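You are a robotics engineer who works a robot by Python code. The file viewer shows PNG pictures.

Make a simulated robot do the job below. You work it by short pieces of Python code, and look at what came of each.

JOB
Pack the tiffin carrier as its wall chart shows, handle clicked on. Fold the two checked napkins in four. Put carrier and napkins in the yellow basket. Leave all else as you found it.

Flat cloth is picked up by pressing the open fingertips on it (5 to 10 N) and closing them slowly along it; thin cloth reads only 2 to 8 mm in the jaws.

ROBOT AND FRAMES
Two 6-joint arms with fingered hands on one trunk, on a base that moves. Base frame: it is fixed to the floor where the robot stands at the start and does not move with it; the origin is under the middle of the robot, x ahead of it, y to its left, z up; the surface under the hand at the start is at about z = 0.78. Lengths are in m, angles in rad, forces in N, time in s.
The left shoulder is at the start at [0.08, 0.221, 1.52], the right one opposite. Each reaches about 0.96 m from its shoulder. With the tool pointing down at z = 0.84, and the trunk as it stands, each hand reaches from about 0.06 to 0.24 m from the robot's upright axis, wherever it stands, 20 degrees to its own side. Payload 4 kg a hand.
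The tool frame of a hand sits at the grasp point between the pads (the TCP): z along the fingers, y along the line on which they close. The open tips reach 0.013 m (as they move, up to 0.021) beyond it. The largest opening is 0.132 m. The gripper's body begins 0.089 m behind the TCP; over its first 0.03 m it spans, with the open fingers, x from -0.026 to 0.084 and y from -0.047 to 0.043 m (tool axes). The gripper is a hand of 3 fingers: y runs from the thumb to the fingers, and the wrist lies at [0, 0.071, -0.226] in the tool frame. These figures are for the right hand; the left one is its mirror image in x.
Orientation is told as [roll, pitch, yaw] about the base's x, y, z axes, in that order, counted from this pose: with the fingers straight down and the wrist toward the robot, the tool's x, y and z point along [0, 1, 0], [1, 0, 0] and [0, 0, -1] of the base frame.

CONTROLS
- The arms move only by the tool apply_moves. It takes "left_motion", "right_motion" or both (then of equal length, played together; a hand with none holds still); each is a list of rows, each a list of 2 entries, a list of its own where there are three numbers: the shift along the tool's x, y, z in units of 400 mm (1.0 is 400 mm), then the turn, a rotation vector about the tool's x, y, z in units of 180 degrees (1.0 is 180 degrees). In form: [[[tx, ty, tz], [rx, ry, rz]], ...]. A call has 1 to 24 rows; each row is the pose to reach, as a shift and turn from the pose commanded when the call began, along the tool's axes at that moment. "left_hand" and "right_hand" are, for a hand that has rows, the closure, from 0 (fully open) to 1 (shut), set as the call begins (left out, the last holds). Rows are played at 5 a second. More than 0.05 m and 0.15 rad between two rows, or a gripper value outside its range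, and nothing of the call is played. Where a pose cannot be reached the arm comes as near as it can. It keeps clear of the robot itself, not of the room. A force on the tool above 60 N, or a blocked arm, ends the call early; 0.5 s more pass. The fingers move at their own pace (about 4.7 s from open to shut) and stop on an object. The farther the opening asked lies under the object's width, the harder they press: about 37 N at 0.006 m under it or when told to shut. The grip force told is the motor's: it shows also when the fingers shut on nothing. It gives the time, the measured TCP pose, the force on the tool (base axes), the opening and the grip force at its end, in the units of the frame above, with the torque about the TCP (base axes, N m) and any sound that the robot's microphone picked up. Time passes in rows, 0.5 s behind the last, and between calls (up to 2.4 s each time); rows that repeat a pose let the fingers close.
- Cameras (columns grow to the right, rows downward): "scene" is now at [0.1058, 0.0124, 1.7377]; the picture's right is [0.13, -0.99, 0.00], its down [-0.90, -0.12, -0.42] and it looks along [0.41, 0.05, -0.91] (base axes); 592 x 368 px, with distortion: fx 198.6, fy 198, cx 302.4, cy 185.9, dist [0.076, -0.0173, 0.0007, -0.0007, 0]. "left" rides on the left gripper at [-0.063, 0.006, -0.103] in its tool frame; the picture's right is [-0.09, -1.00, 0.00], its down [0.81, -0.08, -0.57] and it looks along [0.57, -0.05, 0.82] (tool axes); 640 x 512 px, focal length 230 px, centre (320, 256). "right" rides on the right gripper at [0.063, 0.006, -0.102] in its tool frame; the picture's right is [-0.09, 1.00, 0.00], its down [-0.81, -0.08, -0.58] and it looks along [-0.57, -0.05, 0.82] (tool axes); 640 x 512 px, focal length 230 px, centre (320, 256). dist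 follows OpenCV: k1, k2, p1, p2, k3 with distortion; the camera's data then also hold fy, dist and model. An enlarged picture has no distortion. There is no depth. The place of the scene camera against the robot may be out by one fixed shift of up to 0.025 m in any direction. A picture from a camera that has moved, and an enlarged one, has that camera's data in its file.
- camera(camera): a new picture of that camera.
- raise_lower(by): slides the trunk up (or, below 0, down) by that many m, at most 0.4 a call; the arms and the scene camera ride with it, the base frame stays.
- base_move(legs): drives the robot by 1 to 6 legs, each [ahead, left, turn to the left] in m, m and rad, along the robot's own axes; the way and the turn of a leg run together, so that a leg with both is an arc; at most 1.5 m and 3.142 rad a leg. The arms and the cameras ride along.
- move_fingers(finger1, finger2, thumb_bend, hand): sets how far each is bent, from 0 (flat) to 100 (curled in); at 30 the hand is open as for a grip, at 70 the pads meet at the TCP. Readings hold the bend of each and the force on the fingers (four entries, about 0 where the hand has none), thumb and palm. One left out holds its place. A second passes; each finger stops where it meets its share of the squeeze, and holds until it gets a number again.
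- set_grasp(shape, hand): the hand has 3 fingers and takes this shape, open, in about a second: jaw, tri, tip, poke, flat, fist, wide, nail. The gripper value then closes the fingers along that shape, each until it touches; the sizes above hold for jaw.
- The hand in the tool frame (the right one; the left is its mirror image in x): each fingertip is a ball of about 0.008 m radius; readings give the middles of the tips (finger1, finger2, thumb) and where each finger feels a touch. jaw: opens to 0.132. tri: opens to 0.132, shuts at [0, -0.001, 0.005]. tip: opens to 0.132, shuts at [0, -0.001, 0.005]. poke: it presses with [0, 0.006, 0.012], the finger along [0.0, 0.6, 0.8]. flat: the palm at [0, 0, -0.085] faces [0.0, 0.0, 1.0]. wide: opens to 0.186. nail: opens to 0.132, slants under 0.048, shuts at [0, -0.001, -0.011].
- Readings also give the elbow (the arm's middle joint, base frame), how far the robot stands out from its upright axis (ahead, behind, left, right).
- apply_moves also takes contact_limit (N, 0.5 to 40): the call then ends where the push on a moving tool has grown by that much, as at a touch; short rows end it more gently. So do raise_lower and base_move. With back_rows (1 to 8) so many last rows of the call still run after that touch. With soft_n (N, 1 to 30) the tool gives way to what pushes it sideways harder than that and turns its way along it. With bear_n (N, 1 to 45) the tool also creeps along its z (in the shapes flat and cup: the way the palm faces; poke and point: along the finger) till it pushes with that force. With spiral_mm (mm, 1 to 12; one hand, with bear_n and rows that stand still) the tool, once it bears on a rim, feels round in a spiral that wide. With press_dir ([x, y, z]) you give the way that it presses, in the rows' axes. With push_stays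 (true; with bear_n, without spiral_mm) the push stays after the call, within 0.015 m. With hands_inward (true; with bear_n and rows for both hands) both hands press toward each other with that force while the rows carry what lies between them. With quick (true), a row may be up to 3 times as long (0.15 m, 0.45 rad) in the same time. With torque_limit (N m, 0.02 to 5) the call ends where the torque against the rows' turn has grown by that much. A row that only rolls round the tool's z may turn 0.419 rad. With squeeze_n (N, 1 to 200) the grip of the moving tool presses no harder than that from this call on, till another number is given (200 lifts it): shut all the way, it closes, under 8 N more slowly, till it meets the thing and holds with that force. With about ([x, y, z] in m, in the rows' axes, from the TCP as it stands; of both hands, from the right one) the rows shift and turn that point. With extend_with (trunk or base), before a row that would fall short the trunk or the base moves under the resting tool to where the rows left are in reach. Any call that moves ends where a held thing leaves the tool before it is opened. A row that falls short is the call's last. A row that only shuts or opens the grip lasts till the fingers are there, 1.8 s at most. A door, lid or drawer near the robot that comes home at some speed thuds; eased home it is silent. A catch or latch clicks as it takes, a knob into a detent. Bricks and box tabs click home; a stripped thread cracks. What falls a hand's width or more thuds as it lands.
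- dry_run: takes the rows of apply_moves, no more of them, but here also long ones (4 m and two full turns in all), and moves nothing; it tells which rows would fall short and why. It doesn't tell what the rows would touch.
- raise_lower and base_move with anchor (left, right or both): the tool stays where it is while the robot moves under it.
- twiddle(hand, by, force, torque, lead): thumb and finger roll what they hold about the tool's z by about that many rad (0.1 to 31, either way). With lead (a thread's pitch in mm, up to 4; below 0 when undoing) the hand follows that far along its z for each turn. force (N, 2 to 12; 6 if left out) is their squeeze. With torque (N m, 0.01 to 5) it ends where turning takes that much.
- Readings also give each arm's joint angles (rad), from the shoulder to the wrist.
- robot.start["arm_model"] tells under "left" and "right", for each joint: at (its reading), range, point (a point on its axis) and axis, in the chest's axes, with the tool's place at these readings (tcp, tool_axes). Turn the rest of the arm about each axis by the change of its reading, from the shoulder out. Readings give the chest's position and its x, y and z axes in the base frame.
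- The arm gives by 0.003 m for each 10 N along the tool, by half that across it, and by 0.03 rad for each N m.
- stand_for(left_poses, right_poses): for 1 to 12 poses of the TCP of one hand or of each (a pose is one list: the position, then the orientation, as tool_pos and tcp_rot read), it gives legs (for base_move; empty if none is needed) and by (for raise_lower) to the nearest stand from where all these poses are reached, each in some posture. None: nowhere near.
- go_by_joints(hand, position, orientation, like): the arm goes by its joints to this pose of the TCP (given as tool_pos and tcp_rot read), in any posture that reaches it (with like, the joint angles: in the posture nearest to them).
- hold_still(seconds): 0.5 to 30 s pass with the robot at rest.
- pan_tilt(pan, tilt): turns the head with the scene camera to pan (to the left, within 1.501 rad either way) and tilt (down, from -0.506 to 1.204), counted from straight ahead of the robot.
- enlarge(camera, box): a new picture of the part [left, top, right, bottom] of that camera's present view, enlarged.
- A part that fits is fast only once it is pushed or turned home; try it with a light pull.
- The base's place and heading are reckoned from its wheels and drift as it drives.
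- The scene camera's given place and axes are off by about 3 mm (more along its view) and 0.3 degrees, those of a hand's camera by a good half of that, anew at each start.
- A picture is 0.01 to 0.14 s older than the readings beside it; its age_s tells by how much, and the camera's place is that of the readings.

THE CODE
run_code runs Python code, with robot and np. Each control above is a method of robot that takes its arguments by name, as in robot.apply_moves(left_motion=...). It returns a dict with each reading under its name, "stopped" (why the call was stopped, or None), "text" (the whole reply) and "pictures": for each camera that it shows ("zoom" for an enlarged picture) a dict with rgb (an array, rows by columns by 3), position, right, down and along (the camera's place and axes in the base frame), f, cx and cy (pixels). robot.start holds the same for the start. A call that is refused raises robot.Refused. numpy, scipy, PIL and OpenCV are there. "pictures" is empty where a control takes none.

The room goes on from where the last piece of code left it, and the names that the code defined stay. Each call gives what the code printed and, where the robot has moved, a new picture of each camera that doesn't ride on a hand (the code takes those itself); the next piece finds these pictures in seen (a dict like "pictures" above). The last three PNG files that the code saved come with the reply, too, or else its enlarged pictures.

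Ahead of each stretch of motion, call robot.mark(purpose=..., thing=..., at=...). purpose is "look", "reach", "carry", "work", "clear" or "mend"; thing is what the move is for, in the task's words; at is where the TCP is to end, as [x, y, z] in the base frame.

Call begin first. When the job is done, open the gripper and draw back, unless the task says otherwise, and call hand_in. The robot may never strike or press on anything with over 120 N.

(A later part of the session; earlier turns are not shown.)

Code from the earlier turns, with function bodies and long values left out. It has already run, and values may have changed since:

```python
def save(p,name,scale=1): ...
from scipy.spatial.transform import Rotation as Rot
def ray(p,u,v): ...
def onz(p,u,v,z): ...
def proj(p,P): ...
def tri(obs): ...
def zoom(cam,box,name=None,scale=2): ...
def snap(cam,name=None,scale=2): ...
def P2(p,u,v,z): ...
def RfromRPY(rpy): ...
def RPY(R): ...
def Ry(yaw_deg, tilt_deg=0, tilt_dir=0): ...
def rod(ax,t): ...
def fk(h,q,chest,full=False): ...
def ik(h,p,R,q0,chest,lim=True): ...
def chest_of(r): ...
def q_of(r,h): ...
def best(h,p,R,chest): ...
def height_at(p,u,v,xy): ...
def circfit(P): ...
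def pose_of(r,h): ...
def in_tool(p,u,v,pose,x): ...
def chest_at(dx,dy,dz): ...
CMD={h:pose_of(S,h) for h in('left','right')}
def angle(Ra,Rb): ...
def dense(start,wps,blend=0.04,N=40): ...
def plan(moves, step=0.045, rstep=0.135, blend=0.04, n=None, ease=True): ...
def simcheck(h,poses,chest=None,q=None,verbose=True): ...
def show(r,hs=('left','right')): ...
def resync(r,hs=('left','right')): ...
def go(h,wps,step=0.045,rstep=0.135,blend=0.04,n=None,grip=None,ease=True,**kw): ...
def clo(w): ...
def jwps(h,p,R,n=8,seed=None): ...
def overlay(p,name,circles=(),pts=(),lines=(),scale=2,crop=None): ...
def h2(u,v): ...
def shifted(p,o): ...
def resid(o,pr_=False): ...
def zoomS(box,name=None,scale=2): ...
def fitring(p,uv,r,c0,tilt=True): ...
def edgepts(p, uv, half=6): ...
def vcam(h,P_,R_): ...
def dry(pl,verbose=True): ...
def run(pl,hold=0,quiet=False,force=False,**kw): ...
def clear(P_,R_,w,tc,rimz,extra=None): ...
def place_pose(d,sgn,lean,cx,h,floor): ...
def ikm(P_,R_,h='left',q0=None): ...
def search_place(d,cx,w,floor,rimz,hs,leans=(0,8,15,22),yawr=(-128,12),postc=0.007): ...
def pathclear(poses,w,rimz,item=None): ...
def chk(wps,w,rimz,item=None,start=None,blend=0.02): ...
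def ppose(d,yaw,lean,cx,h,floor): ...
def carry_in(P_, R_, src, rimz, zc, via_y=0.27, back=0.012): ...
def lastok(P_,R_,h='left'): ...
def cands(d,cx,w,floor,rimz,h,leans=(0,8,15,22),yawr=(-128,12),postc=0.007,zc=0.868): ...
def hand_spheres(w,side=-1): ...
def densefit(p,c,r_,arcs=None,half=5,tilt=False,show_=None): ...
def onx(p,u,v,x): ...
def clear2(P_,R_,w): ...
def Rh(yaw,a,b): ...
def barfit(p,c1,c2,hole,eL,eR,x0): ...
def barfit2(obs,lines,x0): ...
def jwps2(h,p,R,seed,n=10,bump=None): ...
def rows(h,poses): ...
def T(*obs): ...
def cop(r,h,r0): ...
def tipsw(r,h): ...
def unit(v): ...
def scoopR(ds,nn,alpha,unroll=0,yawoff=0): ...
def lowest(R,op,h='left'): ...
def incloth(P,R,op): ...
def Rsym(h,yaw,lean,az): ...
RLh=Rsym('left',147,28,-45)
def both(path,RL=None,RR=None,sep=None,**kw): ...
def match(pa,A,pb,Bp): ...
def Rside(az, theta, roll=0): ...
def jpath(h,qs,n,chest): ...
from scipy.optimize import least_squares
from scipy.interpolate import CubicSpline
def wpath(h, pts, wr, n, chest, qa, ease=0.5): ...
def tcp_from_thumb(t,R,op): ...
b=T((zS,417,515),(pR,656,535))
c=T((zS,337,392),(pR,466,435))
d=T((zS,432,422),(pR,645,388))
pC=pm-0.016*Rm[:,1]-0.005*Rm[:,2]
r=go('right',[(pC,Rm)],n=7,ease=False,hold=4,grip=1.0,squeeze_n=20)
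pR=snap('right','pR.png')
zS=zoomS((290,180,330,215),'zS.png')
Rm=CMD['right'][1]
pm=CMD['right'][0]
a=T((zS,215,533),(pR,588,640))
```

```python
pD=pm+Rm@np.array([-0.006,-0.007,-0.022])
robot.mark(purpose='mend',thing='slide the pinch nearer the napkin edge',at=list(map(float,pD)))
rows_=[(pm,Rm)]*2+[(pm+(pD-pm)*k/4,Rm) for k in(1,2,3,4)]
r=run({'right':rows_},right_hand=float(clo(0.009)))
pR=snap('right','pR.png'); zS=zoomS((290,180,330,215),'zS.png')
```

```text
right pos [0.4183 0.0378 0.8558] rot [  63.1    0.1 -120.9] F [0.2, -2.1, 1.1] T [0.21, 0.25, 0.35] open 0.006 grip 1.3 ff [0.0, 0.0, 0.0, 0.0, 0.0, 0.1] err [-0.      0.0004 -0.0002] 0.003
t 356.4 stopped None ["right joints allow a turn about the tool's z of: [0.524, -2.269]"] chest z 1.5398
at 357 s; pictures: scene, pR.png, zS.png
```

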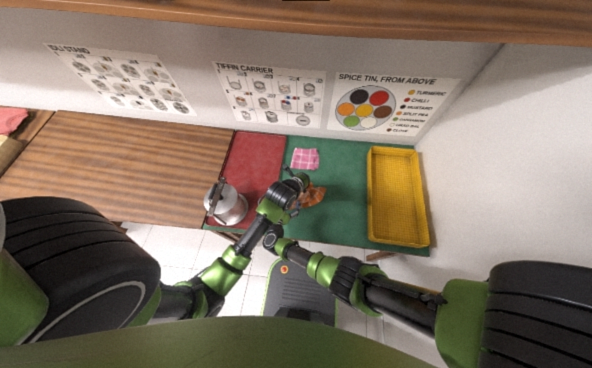

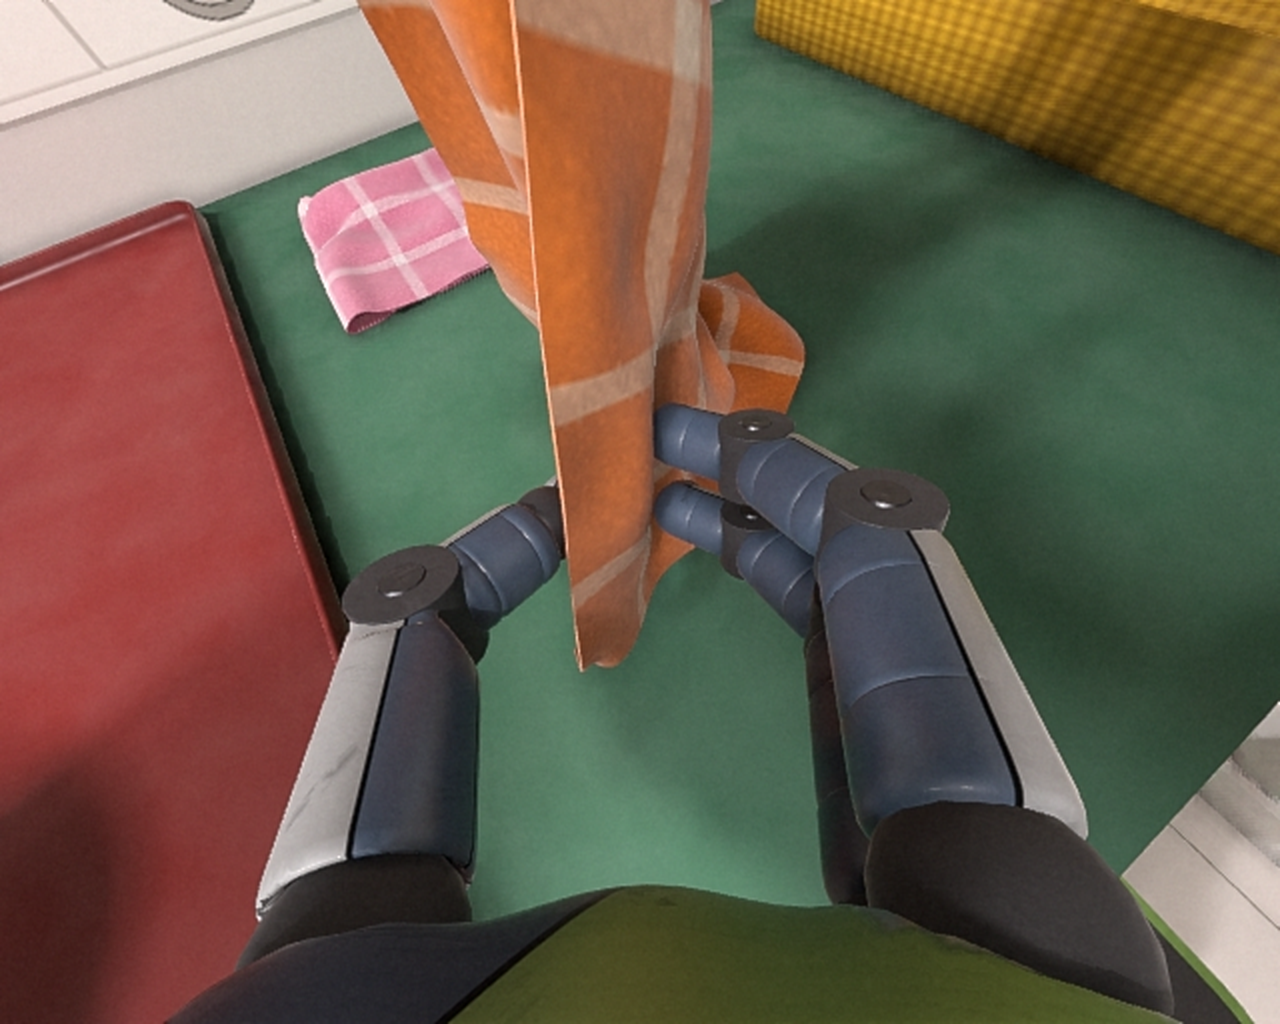

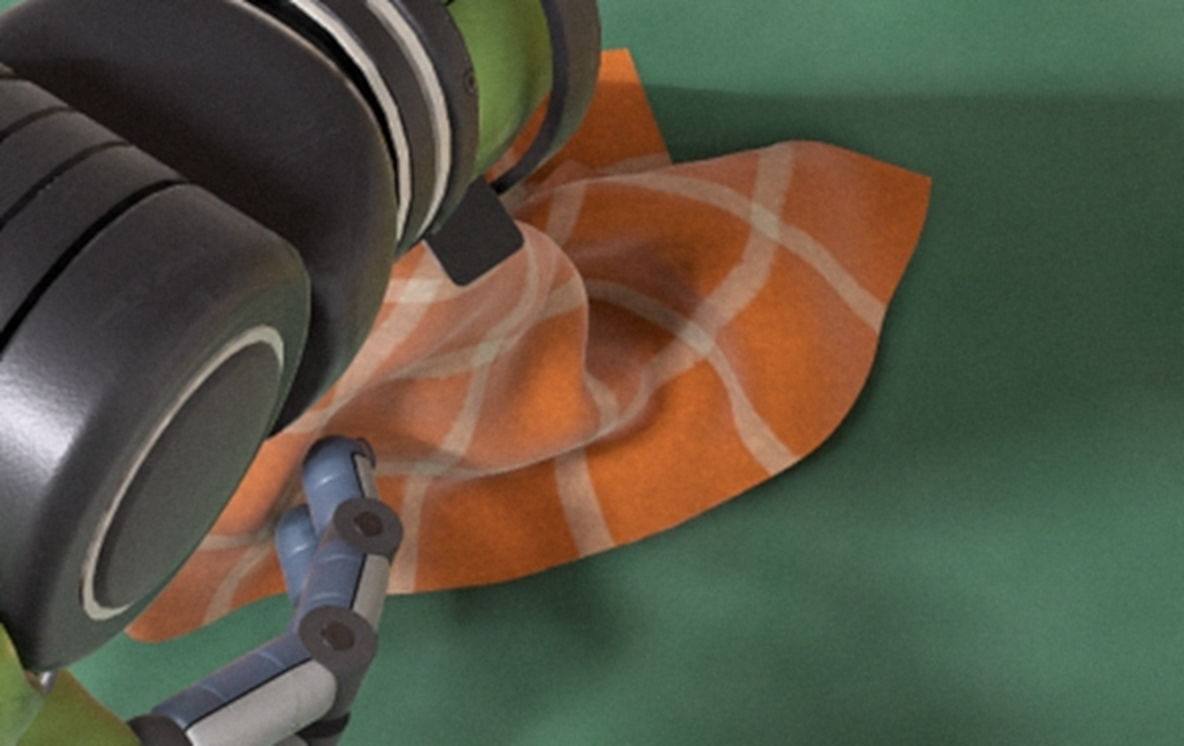

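```python
def rayw(p,u,v):
    u,v=h2(u,v); return unit(np.array(p['along'])+np.array(p['right'])*(u-p['cx'])/p['f']+np.array(p['down'])*(v-p['cy'])/p['f'])
def line3(p,px,s):
    rs=[rayw(p,*x) for x in px];C=np.array(p['position'])
    def f(t):
        X=[C+a*b for a,b in zip(t,rs)]
        return [np.linalg.norm(X[i]-X[j])-abs(s[i]-s[j]) for i in range(len(X)) for j in range(i)]
    t=least_squares(f,[0.1]*len(px)).x
    return [C+a*b for a,b in zip(t,rs)]
Rm=CMD['right'][1];pm=CMD['right'][0]
for X in line3(pR,[(582,669),(574,592),(556,405),(518,10)],[0,0.026,0.075,0.124]): print(X.round(3),(Rm.T@(X-pm)).round(4))
print(T((zS,222,607),(pR,648,600)))
zR=zoom('right',(240,150,390,360),'zR.png')
```

```text
[0.393 0.076 0.83 ] [-0.0414 -0.0201 -0.025 ]
[0.405 0.067 0.852] [-0.0155 -0.0181 -0.0219]
[0.419 0.051 0.897] [ 0.0331 -0.0124 -0.0245]
[0.436 0.035 0.94 ] [ 0.0819 -0.0074 -0.0234]
(array([0.402 , 0.0492, 0.8193]), [0.0005, 0.0005])
at 357 s; pictures: zR.png
```

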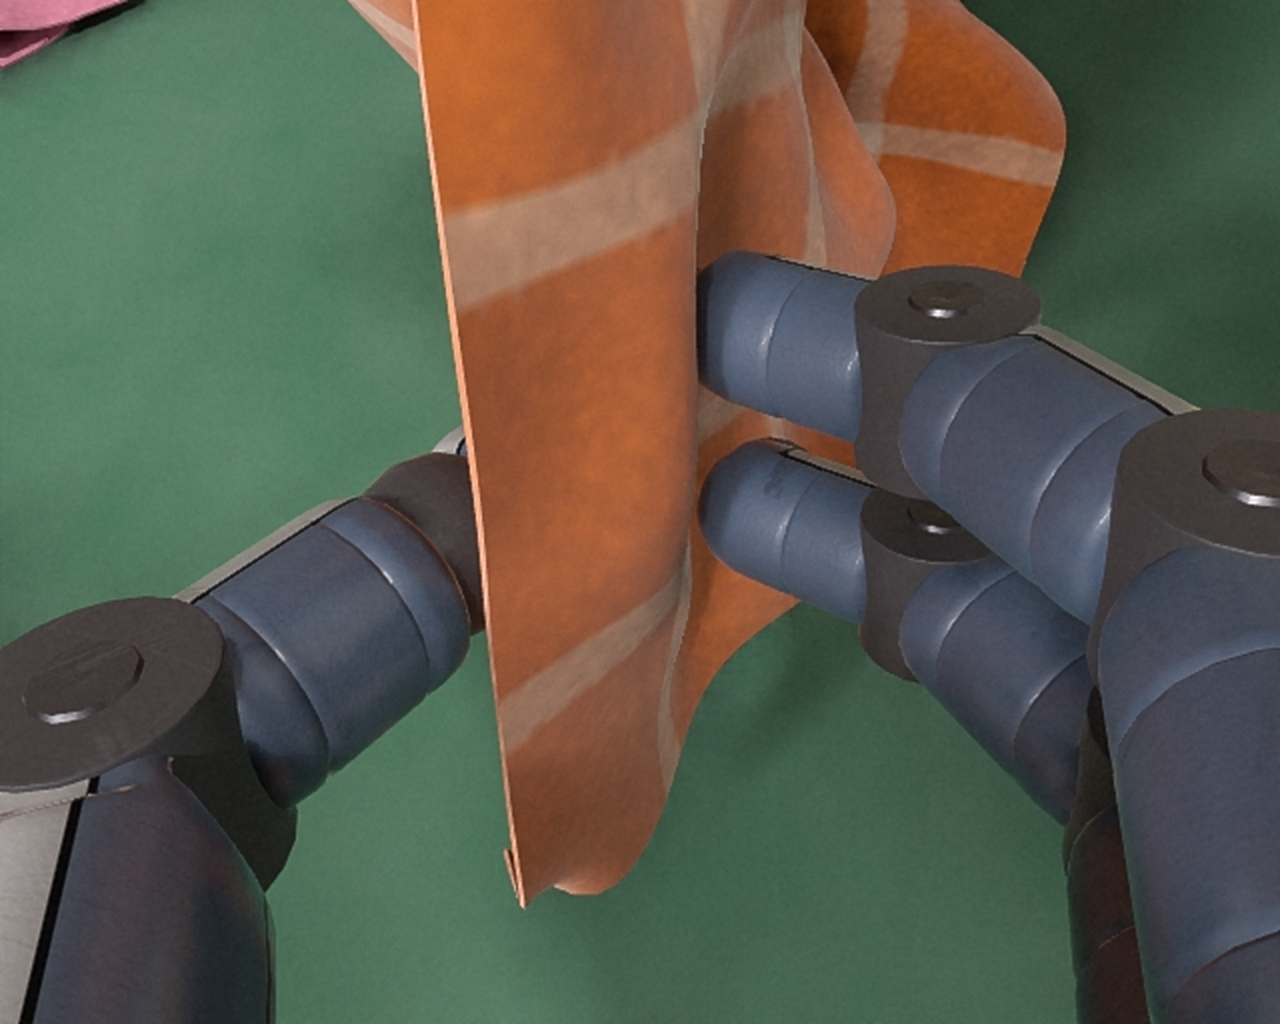

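```python
pE=pm+Rm@np.array([-0.002,0.0,-0.014])
robot.mark(purpose='mend',thing='slide the pinch nearer the napkin edge',at=list(map(float,pE)))
r=run({'right':[(pm+(pE-pm)*k/3,Rm) for k in(0,1,2,3)]},right_hand=float(clo(0.014)))
pR=snap('right','pR.png'); zS=zoomS((290,180,330,215),'zS.png')
```

```text
right pos [0.4073 0.0447 0.8606] rot [  63.1    0.2 -121. ] F [0.5, -2.2, 1.0] T [0.19, 0.28, 0.35] open 0.013 grip 0.0 ff [0.1, 0.0, 0.0, 0.0, 0.1, 0.0] err [0.0005 0.0005 0.    ] 0.003
t 358.6 stopped None ["right joints allow a turn about the tool's z of: [0.524, -2.269]"] chest z 1.5398
at 359 s; pictures: scene, pR.png, zS.png
```

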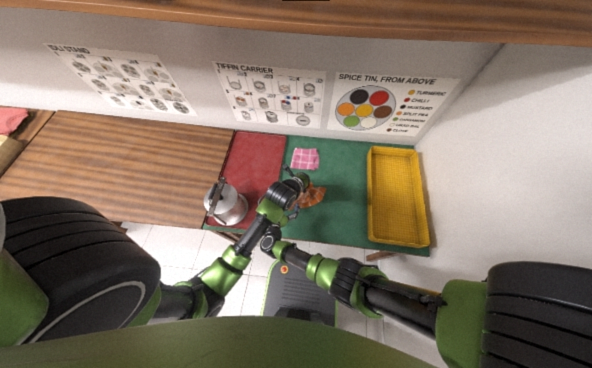

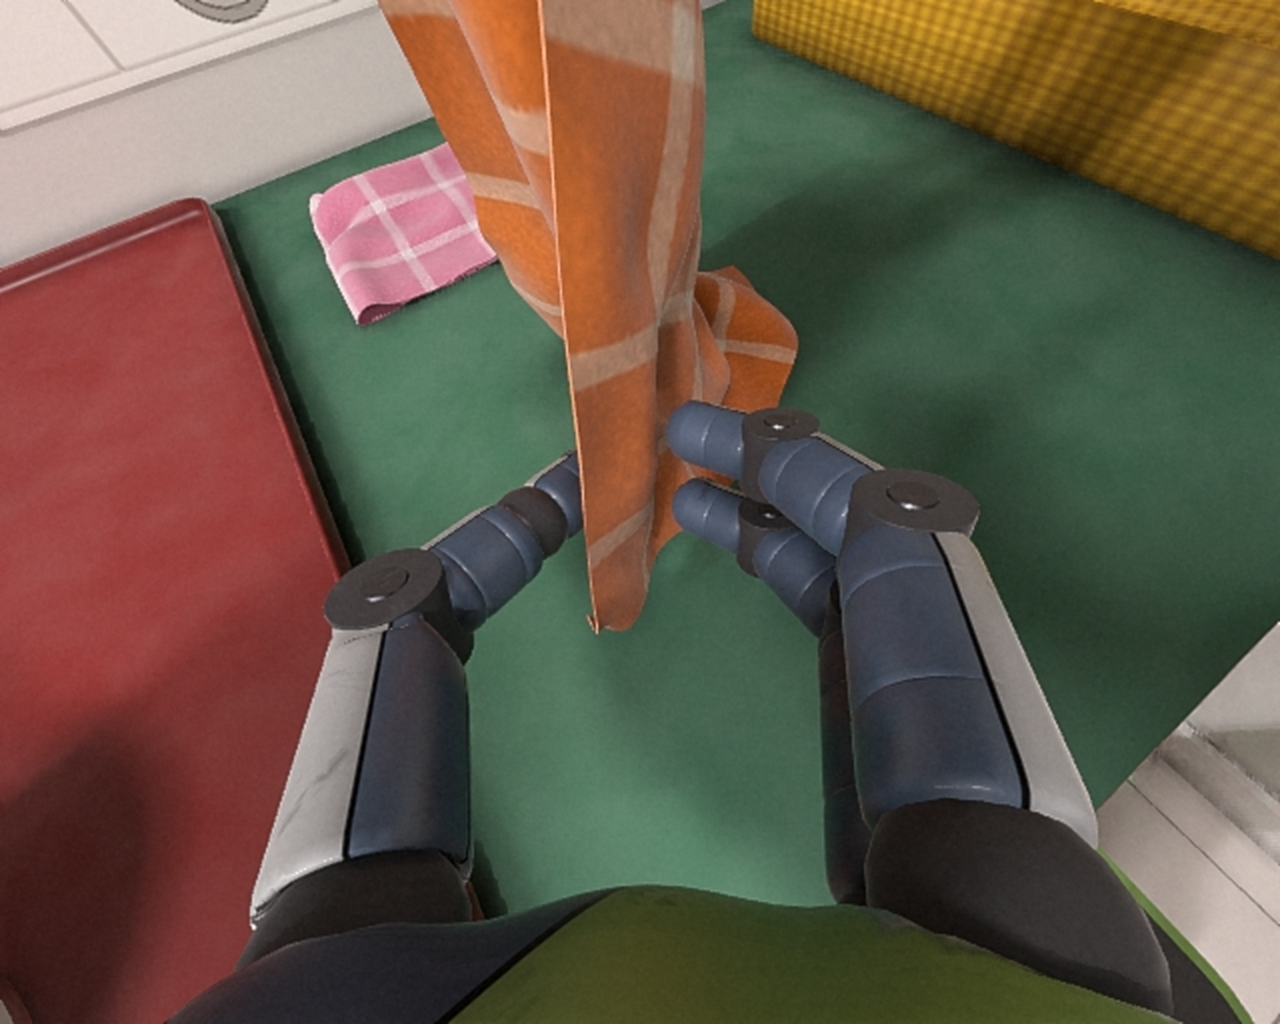

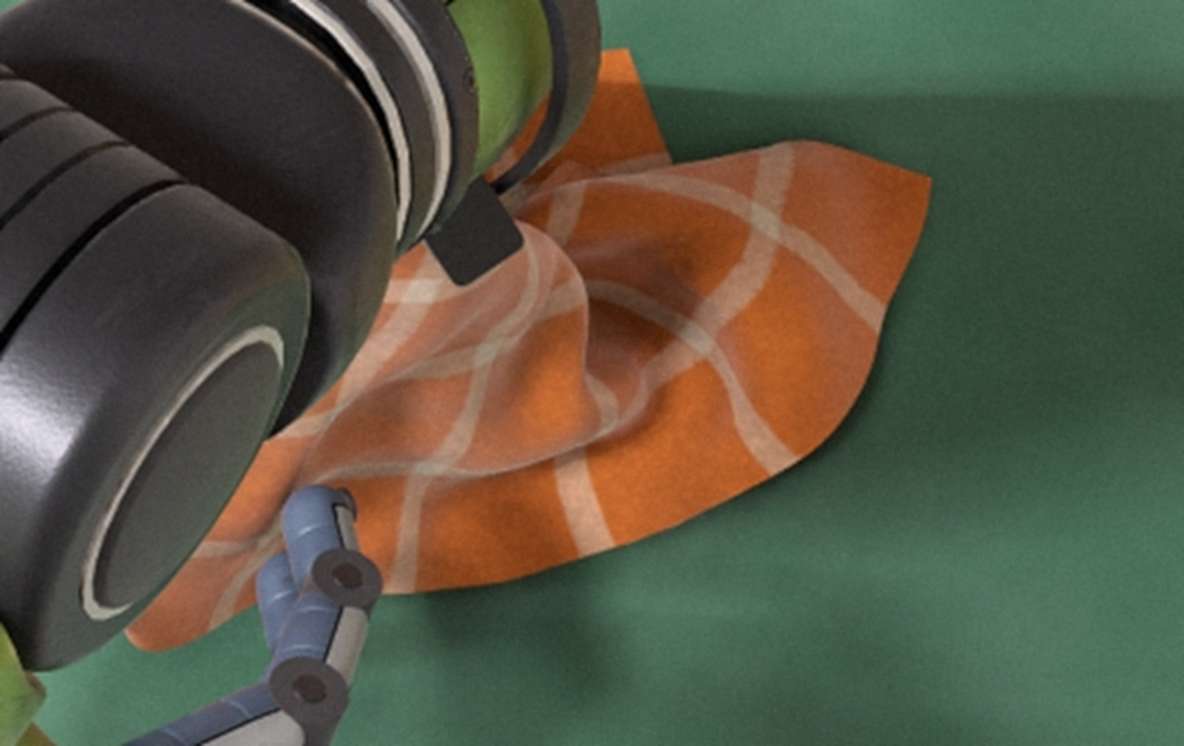

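```python
robot.mark(purpose='reach',thing='pinch the second corner of the orange napkin',at=list(map(float,pE)))
r=run({'right':[(pE,Rm)]*4},right_hand=1.0,squeeze_n=20)
pR=snap('right','pR.png')
ch=chest_of(r);qR=q_of(r,'right');qL=q_of(r,'left')
RLo=Ry(152,22,-35);RRo=Ry(0,12,0)
pLh=np.array([0.44,0.125,1.09]);pRh=np.array([0.44,-0.015,1.084])
qh,e,m=ik('right',pRh,RRo,[-0.5,0,1.8,0,-1.2,-0.5],ch);print(qR.round(2),qh.round(2),e,m)
for RL in (RLo,Ry(158,22,-45),Ry(150,20,-20),RLh):
    pl=plan({'left':[(pLh,RL),((0.55,0.13,0.975),RL),((0.65,0.13,0.90),RL),((0.58,0.13,0.89),RL),((0.48,0.13,0.82),RL)]})
    simcheck('left',pl['left'])
q=qh
for p in [(0.55,-0.03,0.97),(0.65,-0.03,0.895),(0.58,-0.03,0.885),(0.485,-0.03,0.805)]:
    for ln in(12,22):
        q,e,m=ik('right',np.array(p),Ry(0,ln,0),q,ch);print(p,ln,q.round(2),'%.3f %.2f'%(e,m))
```

```text
right pos [0.4074 0.0446 0.8607] rot [  63.1    0.2 -120.9] F [0.4, -2.4, 1.1] T [0.19, 0.25, 0.38] open 0.0 grip 20.1 ff [0.0, 0.0, 0.1, 0.0, 0.0, 0.1] err [0.0006 0.0004 0.0001] 0.004
t 360.8 stopped None ["right joints allow a turn about the tool's z of: [0.524, -2.269]"] chest z 1.5398
[-1.23  0.17  0.85  1.61  0.92  0.76] [-0.54  0.3   1.84  0.43 -2.01  0.85] 0.19441829776450448 0.0
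left rows 15 err 0.0001 margin 0.30 jump 0.21 q [ 0.11 -0.16  1.35  1.24 -0.58  1.68] worst [0.45 0.11 1.07] [ 0.01 -0.34  2.26  0.56 -1.    2.52]
left rows 16 err 0.0001 margin 0.31 jump 0.21 q [ 0.12 -0.15  1.34  1.2  -0.57  1.85] worst [0.45 0.11 1.07] [ 0.04 -0.32  2.26  0.55 -1.03  2.65]
left rows 14 err 0.0001 margin 0.30 jump 0.21 q [ 0.04 -0.17  1.38  1.12 -0.5   1.72] worst [0.45 0.1  1.07] [-0.09 -0.34  2.26  0.41 -0.97  2.53]
left rows 15 err 0.0001 margin 0.34 jump 0.22 q [ 0.21 -0.13  1.27  1.44 -0.77  1.45] worst [0.45 0.11 1.07] [ 0.09 -0.35  2.23  0.78 -1.02  2.32]
(0.55, -0.03, 0.97) 12 [-0.43  0.48  1.13  0.23 -2.01  0.5 ] 0.020 0.00
(0.55, -0.03, 0.97) 22 [-0.47  0.37  1.32  0.15 -1.96  0.51] 0.000 0.04
(0.65, -0.03, 0.895) 12 [-0.37  0.75  0.52  0.16 -1.71  0.35] 0.041 0.29
(0.65, -0.03, 0.895) 22 [-0.39  0.96  0.03  0.12 -1.28  0.34] 0.012 0.00
(0.58, -0.03, 0.885) 12 [-0.4   1.    0.43  2.58 -1.9  -2.9 ] 0.968 0.10
(0.58, -0.03, 0.885) 22 [-0.43  0.93  0.43  2.34 -1.92 -2.87] 0.988 0.08
(0.485, -0.03, 0.805) 12 [-0.58  0.81  0.43  1.56 -2.01 -2.85] 0.939 0.00
(0.485, -0.03, 0.805) 22 [-0.73  1.02  0.03  0.44 -1.15 -3.  ] 0.848 0.00
at 361 s; pictures: scene, pR.png
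```

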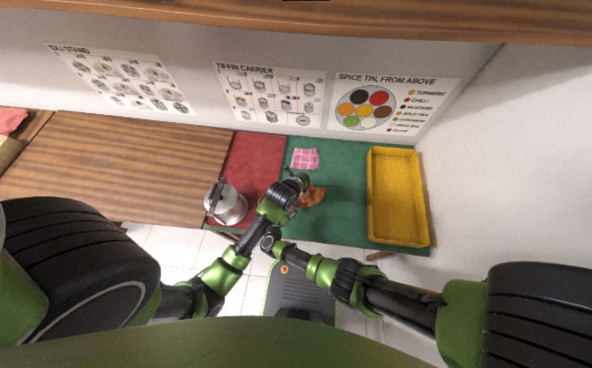

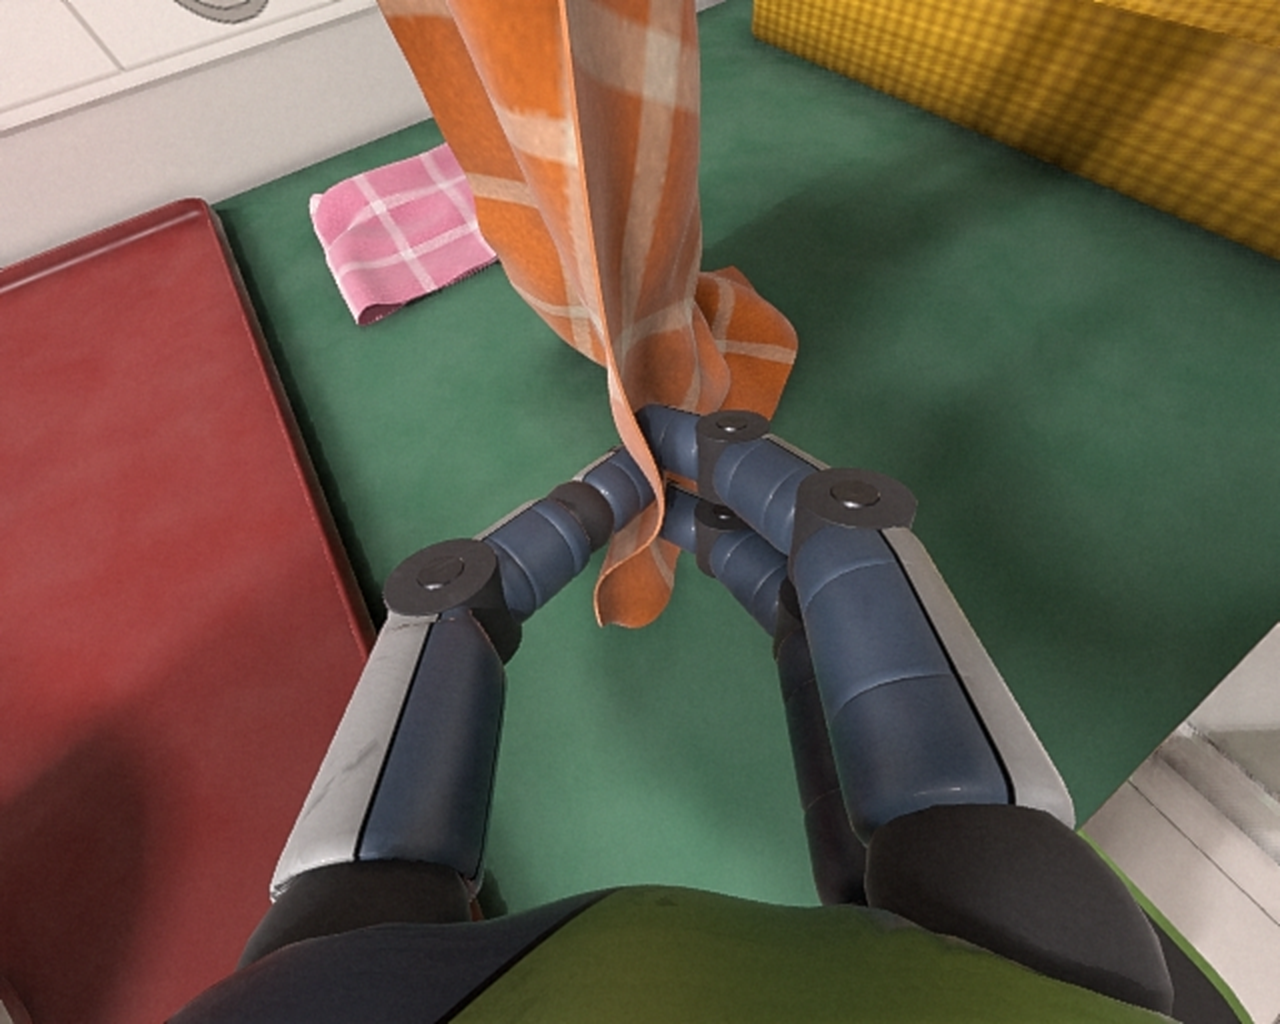

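```python
for yaw,ln,az in [(0,35,0),(0,42,0),(0,50,0),(-15,35,10),(-15,42,10),(-25,35,15),(10,42,10)]:
    q=np.array([-0.5,0,1.8,0,-1.5,0.3]);s=''
    for p in [pRh,(0.55,-0.03,0.97),(0.65,-0.03,0.895),(0.58,-0.03,0.885),(0.485,-0.03,0.81)]:
        q,e,m=ik('right',np.array(p),Ry(yaw,ln,az),q,ch);s+=' [%.2f %.2f %.2f %.2f e%.3f]'%(q[2],q[3],q[4],q[5],e)
    print(yaw,ln,az,s)
```

```text
0 35 0  [2.01 0.07 -2.01 0.73 e0.063] [1.48 0.04 -1.79 0.53 e0.000] [0.72 0.04 -1.38 0.42 e0.000] [1.07 0.04 -1.49 0.49 e0.000] [1.09 0.05 -1.33 0.58 e0.000]
0 42 0  [2.05 -0.03 -2.01 0.73 e0.017] [1.53 -0.02 -1.67 0.55 e0.000] [0.84 -0.02 -1.30 0.46 e0.000] [1.14 -0.02 -1.39 0.52 e0.000] [1.13 -0.02 -1.21 0.64 e0.000]
0 50 0  [2.07 -0.13 -1.91 0.75 e0.000] [1.57 -0.10 -1.53 0.58 e0.000] [0.93 -0.09 -1.18 0.50 e0.000] [1.18 -0.10 -1.25 0.57 e0.000] [1.13 -0.13 -1.07 0.74 e0.000]
-15 35 10  [2.07 0.29 -2.00 0.91 e0.000] [1.53 0.28 -1.68 0.65 e0.000] [0.82 0.29 -1.33 0.47 e0.000] [1.14 0.28 -1.41 0.54 e0.000] [1.16 0.29 -1.22 0.59 e0.000]
-15 42 10  [2.12 0.22 -1.87 0.88 e0.000] [1.59 0.24 -1.55 0.62 e0.000] [0.93 0.27 -1.24 0.45 e0.000] [1.21 0.26 -1.29 0.53 e0.000] [1.19 0.26 -1.08 0.58 e0.000]
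-25 35 15  [2.10 0.42 -1.89 1.02 e0.000] [1.55 0.42 -1.61 0.73 e0.000] [0.84 0.44 -1.30 0.51 e0.000] [1.15 0.43 -1.36 0.59 e0.000] [1.17 0.45 -1.17 0.59 e0.000]
10 42 10  [2.08 -0.02 -2.01 0.52 e0.017] [1.56 -0.01 -1.68 0.34 e0.000] [0.88 -0.01 -1.32 0.25 e0.000] [1.17 -0.01 -1.39 0.31 e0.000] [1.16 -0.02 -1.22 0.43 e0.000]
at 361 s; pictures: none, as the robot has not moved
```

```python
RRo=Ry(-12,46,8);RLo=Ry(152,24,-30)
pLh=np.array([0.44,0.125,1.075]);pRh=np.array([0.44,-0.012,1.07])
qh,e,m=ik('right',pRh,RRo,[-0.5,0,1.8,0,-1.5,0.3],ch);print(qh.round(2),e,m)
n=23
pL0,RL0=CMD['left'];pR0=CMD['right'][0]
ptsL=[pL0,(0.472,0.06,1.02),(0.462,0.10,1.055),pLh]
dirs=[unit(pR0-pL0),unit(np.array([-0.35,-0.42,-0.84])),unit(np.array([-0.22,-0.86,-0.46])),unit(pRh-pLh)]
ptsR=[pR0]+[np.array(a)+0.138*d for a,d in zip(ptsL[1:3],dirs[1:3])]+[pRh]
wr=[qR[3:],(1.45,0.08,0.55),(0.8,-0.95,0.6),qh[3:]]
psR,qs=wpath('right',ptsR,wr,n,ch,qR,ease=0.3);psR[-1]=(pRh,RRo)
s=np.linspace(0,1,n+1)[1:];s=s-0.3*np.sin(2*np.pi*s)/(2*np.pi)
cL=CubicSpline(np.linspace(0,1,4),np.array(ptsL,float),bc_type='natural')
dv=Rot.from_matrix(RL0.T@RLo).as_rotvec()
psL=[(cL(x),RL0@Rot.from_rotvec(dv*x).as_matrix()) for x in s]
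prev=CMD['right']
for (p,R),q,(pl_,Rl) in zip(psR,qs,psL):
    d=pl_-p;dl=R.T@unit(d)
    cam=p+R@[0.078,0.005,-0.1];pip=pl_+Rl@[0.012,0.043,-0.036]
    print(p.round(3),q.round(2),'d %.3f'%np.linalg.norm(d),dl.round(2),'cam-pip %.3f'%np.linalg.norm(cam-pip),'%.3f'%angle(prev[1],R));prev=(p,R)
simcheck('left',psL)
print(dry({'right':psR,'left':psL}))
```

```text
[-0.69 -0.08  2.09  0.12 -1.78  0.84] 6.734813899001433e-06 0.2279539498152603
[0.409 0.04  0.863] [-1.21  0.11  0.94  1.6   0.85  0.74] d 0.140 [ 0.98 -0.17 -0.09] cam-pip 0.063 0.057
[0.41  0.036 0.867] [-1.18  0.05  1.04  1.6   0.78  0.71] d 0.139 [ 0.97 -0.2  -0.12] cam-pip 0.062 0.058
[0.412 0.031 0.87 ] [-1.16 -0.01  1.12  1.6   0.7   0.69] d 0.139 [ 0.96 -0.24 -0.15] cam-pip 0.063 0.058
[0.414 0.026 0.874] [-1.12 -0.06  1.2   1.59  0.61  0.66] d 0.138 [ 0.95 -0.28 -0.17] cam-pip 0.065 0.060
[0.416 0.021 0.878] [-1.08 -0.11  1.26  1.58  0.52  0.63] d 0.138 [ 0.93 -0.32 -0.18] cam-pip 0.070 0.064
[0.419 0.016 0.884] [-1.04 -0.16  1.33  1.56  0.41  0.61] d 0.138 [ 0.92 -0.36 -0.17] cam-pip 0.077 0.069
[0.421 0.01  0.891] [-0.98 -0.21  1.39  1.52  0.29  0.58] d 0.138 [ 0.9  -0.41 -0.16] cam-pip 0.086 0.076
[0.423 0.005 0.9  ] [-0.91 -0.25  1.45  1.48  0.15  0.56] d 0.138 [ 0.89 -0.45 -0.12] cam-pip 0.096 0.084
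[ 0.425 -0.001  0.91 ] [-0.83 -0.29  1.51  1.41 -0.    0.54] d 0.138 [ 0.87 -0.48 -0.07] cam-pip 0.107 0.093
[ 0.426 -0.006  0.923] [-0.74 -0.32  1.57  1.33 -0.17  0.54] d 0.138 [ 0.86 -0.51 -0.  ] cam-pip 0.117 0.104
[ 0.428 -0.01   0.938] [-0.65 -0.35  1.64  1.22 -0.35  0.54] d 0.137 [ 0.85 -0.52  0.07] cam-pip 0.127 0.113
[ 0.429 -0.014  0.953] [-0.57 -0.37  1.71  1.1  -0.53  0.55] d 0.137 [ 0.85 -0.5   0.14] cam-pip 0.135 0.123
[ 0.43  -0.016  0.969] [-0.51 -0.37  1.79  0.98 -0.7   0.56] d 0.138 [ 0.86 -0.47  0.2 ] cam-pip 0.140 0.131
[ 0.431 -0.018  0.984] [-0.47 -0.36  1.86  0.86 -0.87  0.59] d 0.138 [ 0.87 -0.43  0.23] cam-pip 0.143 0.134
[ 0.432 -0.019  0.998] [-0.45 -0.34  1.92  0.75 -1.02  0.61] d 0.138 [ 0.89 -0.39  0.25] cam-pip 0.143 0.131
[ 0.433 -0.019  1.011] [-0.46 -0.32  1.98  0.64 -1.15  0.64] d 0.138 [ 0.9  -0.34  0.26] cam-pip 0.141 0.122
[ 0.434 -0.019  1.022] [-0.48 -0.29  2.02  0.55 -1.27  0.68] d 0.138 [ 0.92 -0.3   0.25] cam-pip 0.138 0.112
[ 0.435 -0.018  1.032] [-0.51 -0.26  2.05  0.46 -1.38  0.71] d 0.137 [ 0.93 -0.27  0.23] cam-pip 0.135 0.100
[ 0.436 -0.017  1.041] [-0.54 -0.22  2.08  0.38 -1.47  0.74] d 0.137 [ 0.94 -0.25  0.21] cam-pip 0.131 0.089
[ 0.437 -0.015  1.049] [-0.58 -0.19  2.09  0.31 -1.56  0.77] d 0.137 [ 0.95 -0.24  0.18] cam-pip 0.126 0.080
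[ 0.438 -0.014  1.056] [-0.62 -0.15  2.1   0.24 -1.64  0.79] d 0.137 [ 0.96 -0.23  0.15] cam-pip 0.122 0.074
[ 0.439 -0.013  1.063] [-0.65 -0.12  2.1   0.18 -1.71  0.82] d 0.137 [ 0.97 -0.22  0.11] cam-pip 0.118 0.069
[ 0.44  -0.012  1.07 ] [-0.69 -0.08  2.09  0.12 -1.78  0.84] d 0.137 [ 0.97 -0.22  0.07] cam-pip 0.114 0.068
left rows 23 err 0.0002 margin 0.29 jump 0.04 q [ 0.1  -0.38  2.28  0.65 -0.97  2.46] worst [0.44 0.13 1.08] [ 0.1  -0.38  2.28  0.65 -0.97  2.46]
True
at 361 s; pictures: scene
```

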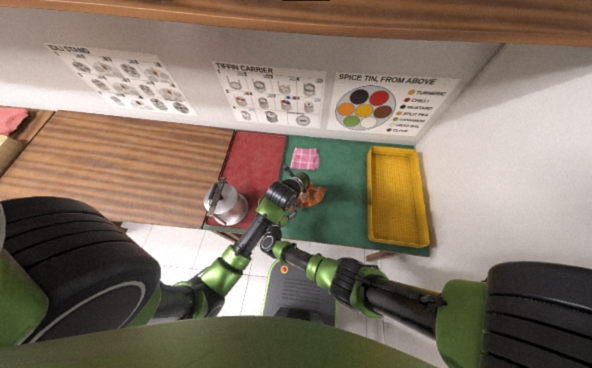

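```python
robot.mark(purpose='work',thing='spread the orange napkin by its two corners',at=list(map(float,pRh)))
r=run({'right':psR,'left':psL},hold=1)
print(q_of(r,'right').round(2))
pL=snap('left','pL.png'); pR=snap('right','pR.png'); zS=zoomS((240,130,360,230),'zS.png')
```

```text
right pos [ 0.44   -0.0114  1.0706] rot [ 19.7 -42.5 -19.7] F [0.6, -2.2, 0.1] T [0.2, 0.18, 0.25] open 0.0 grip 19.8 ff [0.1, 0.0, 0.0, 0.0, 0.0, 0.1] err [0.     0.0006 0.0006] 0.003
left pos [0.4399 0.1252 1.075 ] rot [  0.8  23.8 152. ] F [-0.4, 0.2, -0.6] T [-0.04, -0.11, -0.01] open 0.0 grip 20.4 ff [0.0, 0.0, 0.0, 0.0, 0.0, 0.0] err [-0.0001  0.0002  0.    ] 0.005
t 366.1 stopped None ["left joints allow a turn about the tool's z of: [1.396, -0.349]", "right joints allow a turn about the tool's z of: [1.745, -0.524]"] chest z 1.5398
[-0.69 -0.09  2.11  0.12 -1.78  0.85]
at 368 s; pictures: scene, pL.png, pR.png, zS.png
```

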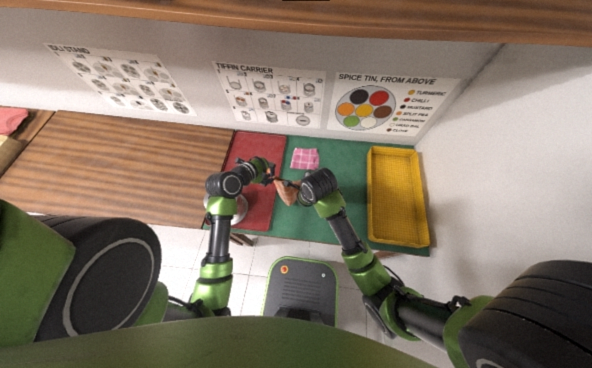

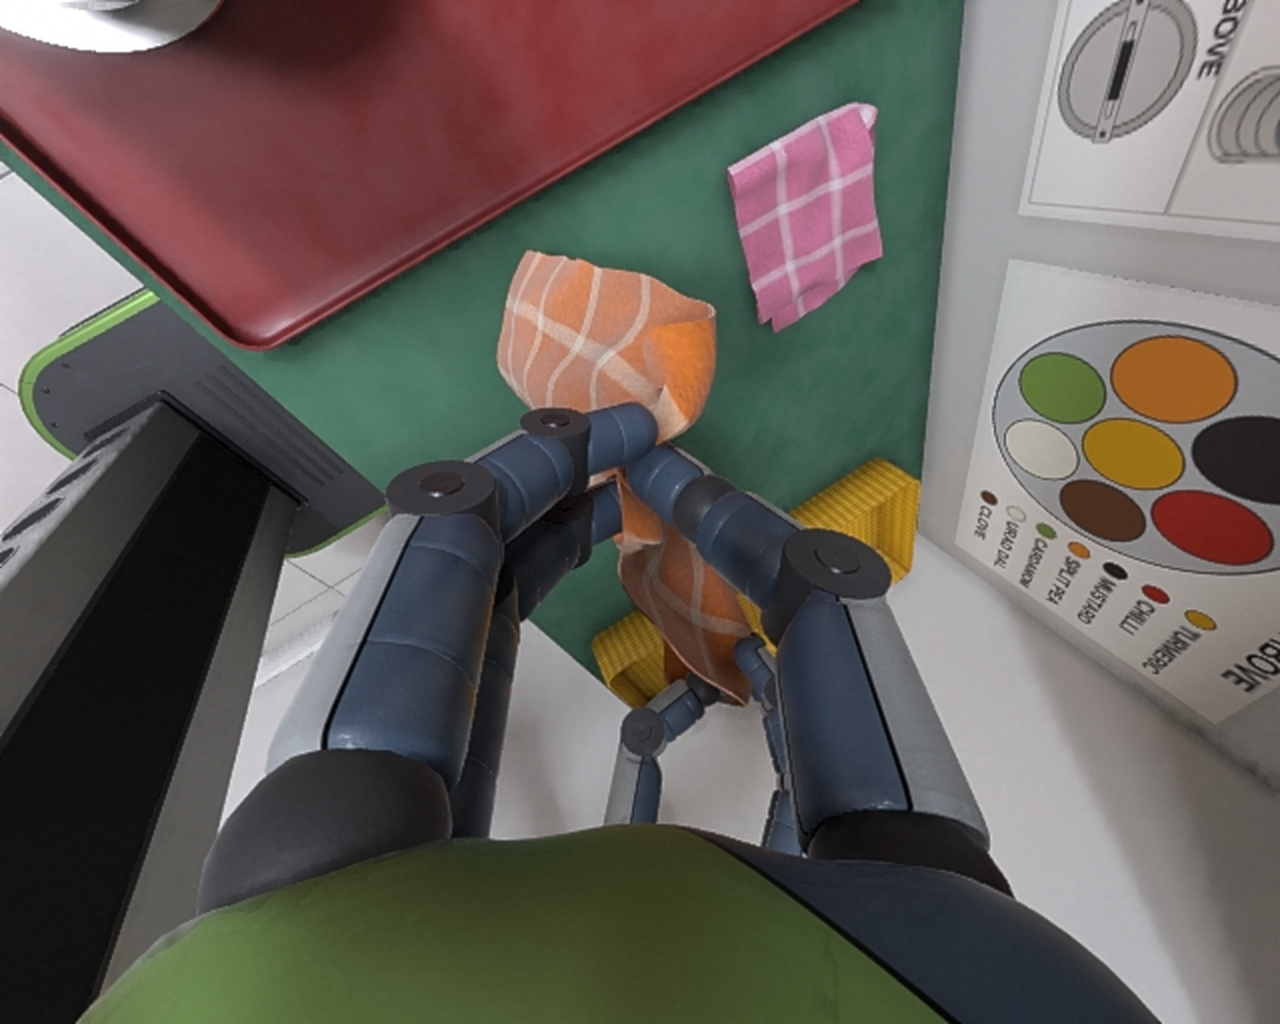

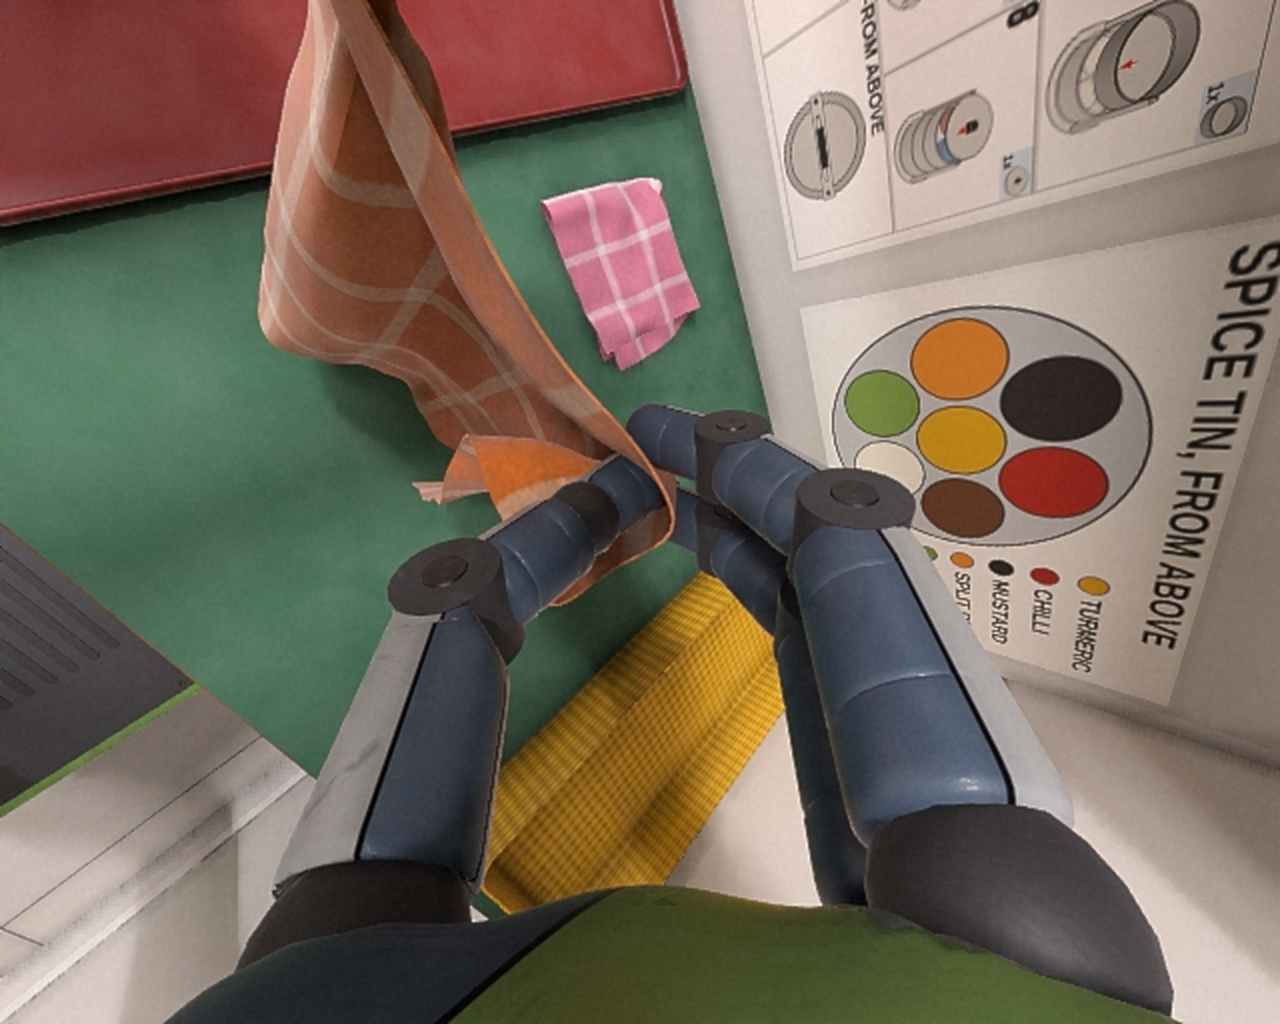

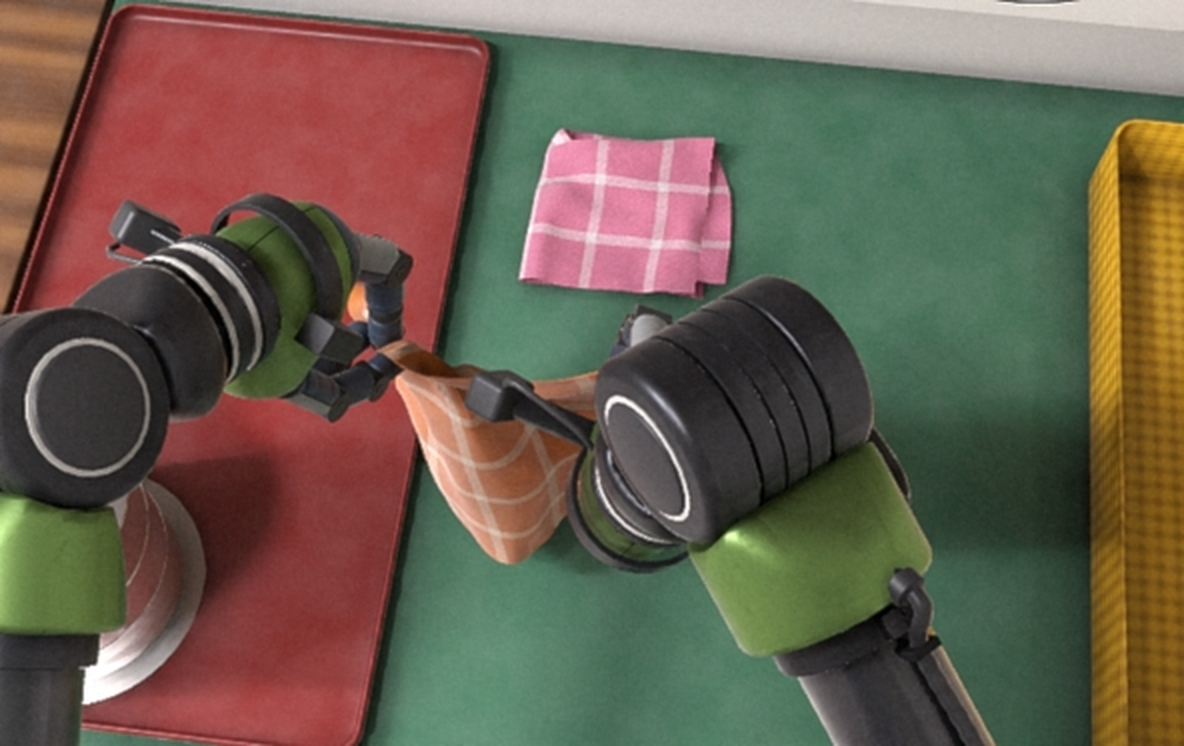

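```python
RRo=Ry(-8,46,5)
robot.mark(purpose='work',thing='draw the orange napkin edge taut',at=[0.44,-0.04,1.07])
r=go('right',[((0.44,-0.05,1.07),RRo)],step=0.004,ease=False,contact_limit=3.0)
print(r['left_force'],r['right_force'],np.array(r['left_tool_pos'])-r['right_tool_pos'])
pL=snap('left','pL.png'); pR=snap('right','pR.png'); zS=zoomS((240,130,360,230),'zS.png')
```

```text
right pos [ 0.4395 -0.0302  1.0706] rot [ 16.  -43.5 -16.5] F [1.4, 0.4, 0.0] T [0.22, 0.26, 0.24] open 0.0 grip 19.7 ff [0.0, 0.0, 0.0, 0.0, 0.0, 0.0] err [-0.0005  0.0198  0.0006] 0.045
t 370.1 stopped stopped in row 7 (right hand): the force on the tool changed by as much as was asked; the commanded pose now lies on the row's line, as far along as the tool got ["right joints allow a turn about the tool's z of: [1.92, -0.524]", "stopped in row 7 (right hand): the force on the tool changed by as much as was asked; the commanded pose now lies on the row's line, as far along as the tool got"] chest z 1.5398
[-0.2, -2.0, -0.6] [1.4, 0.4, 0.0] [0.0006 0.155  0.0043]
at 371 s; pictures: scene, pL.png, pR.png, zS.png
```

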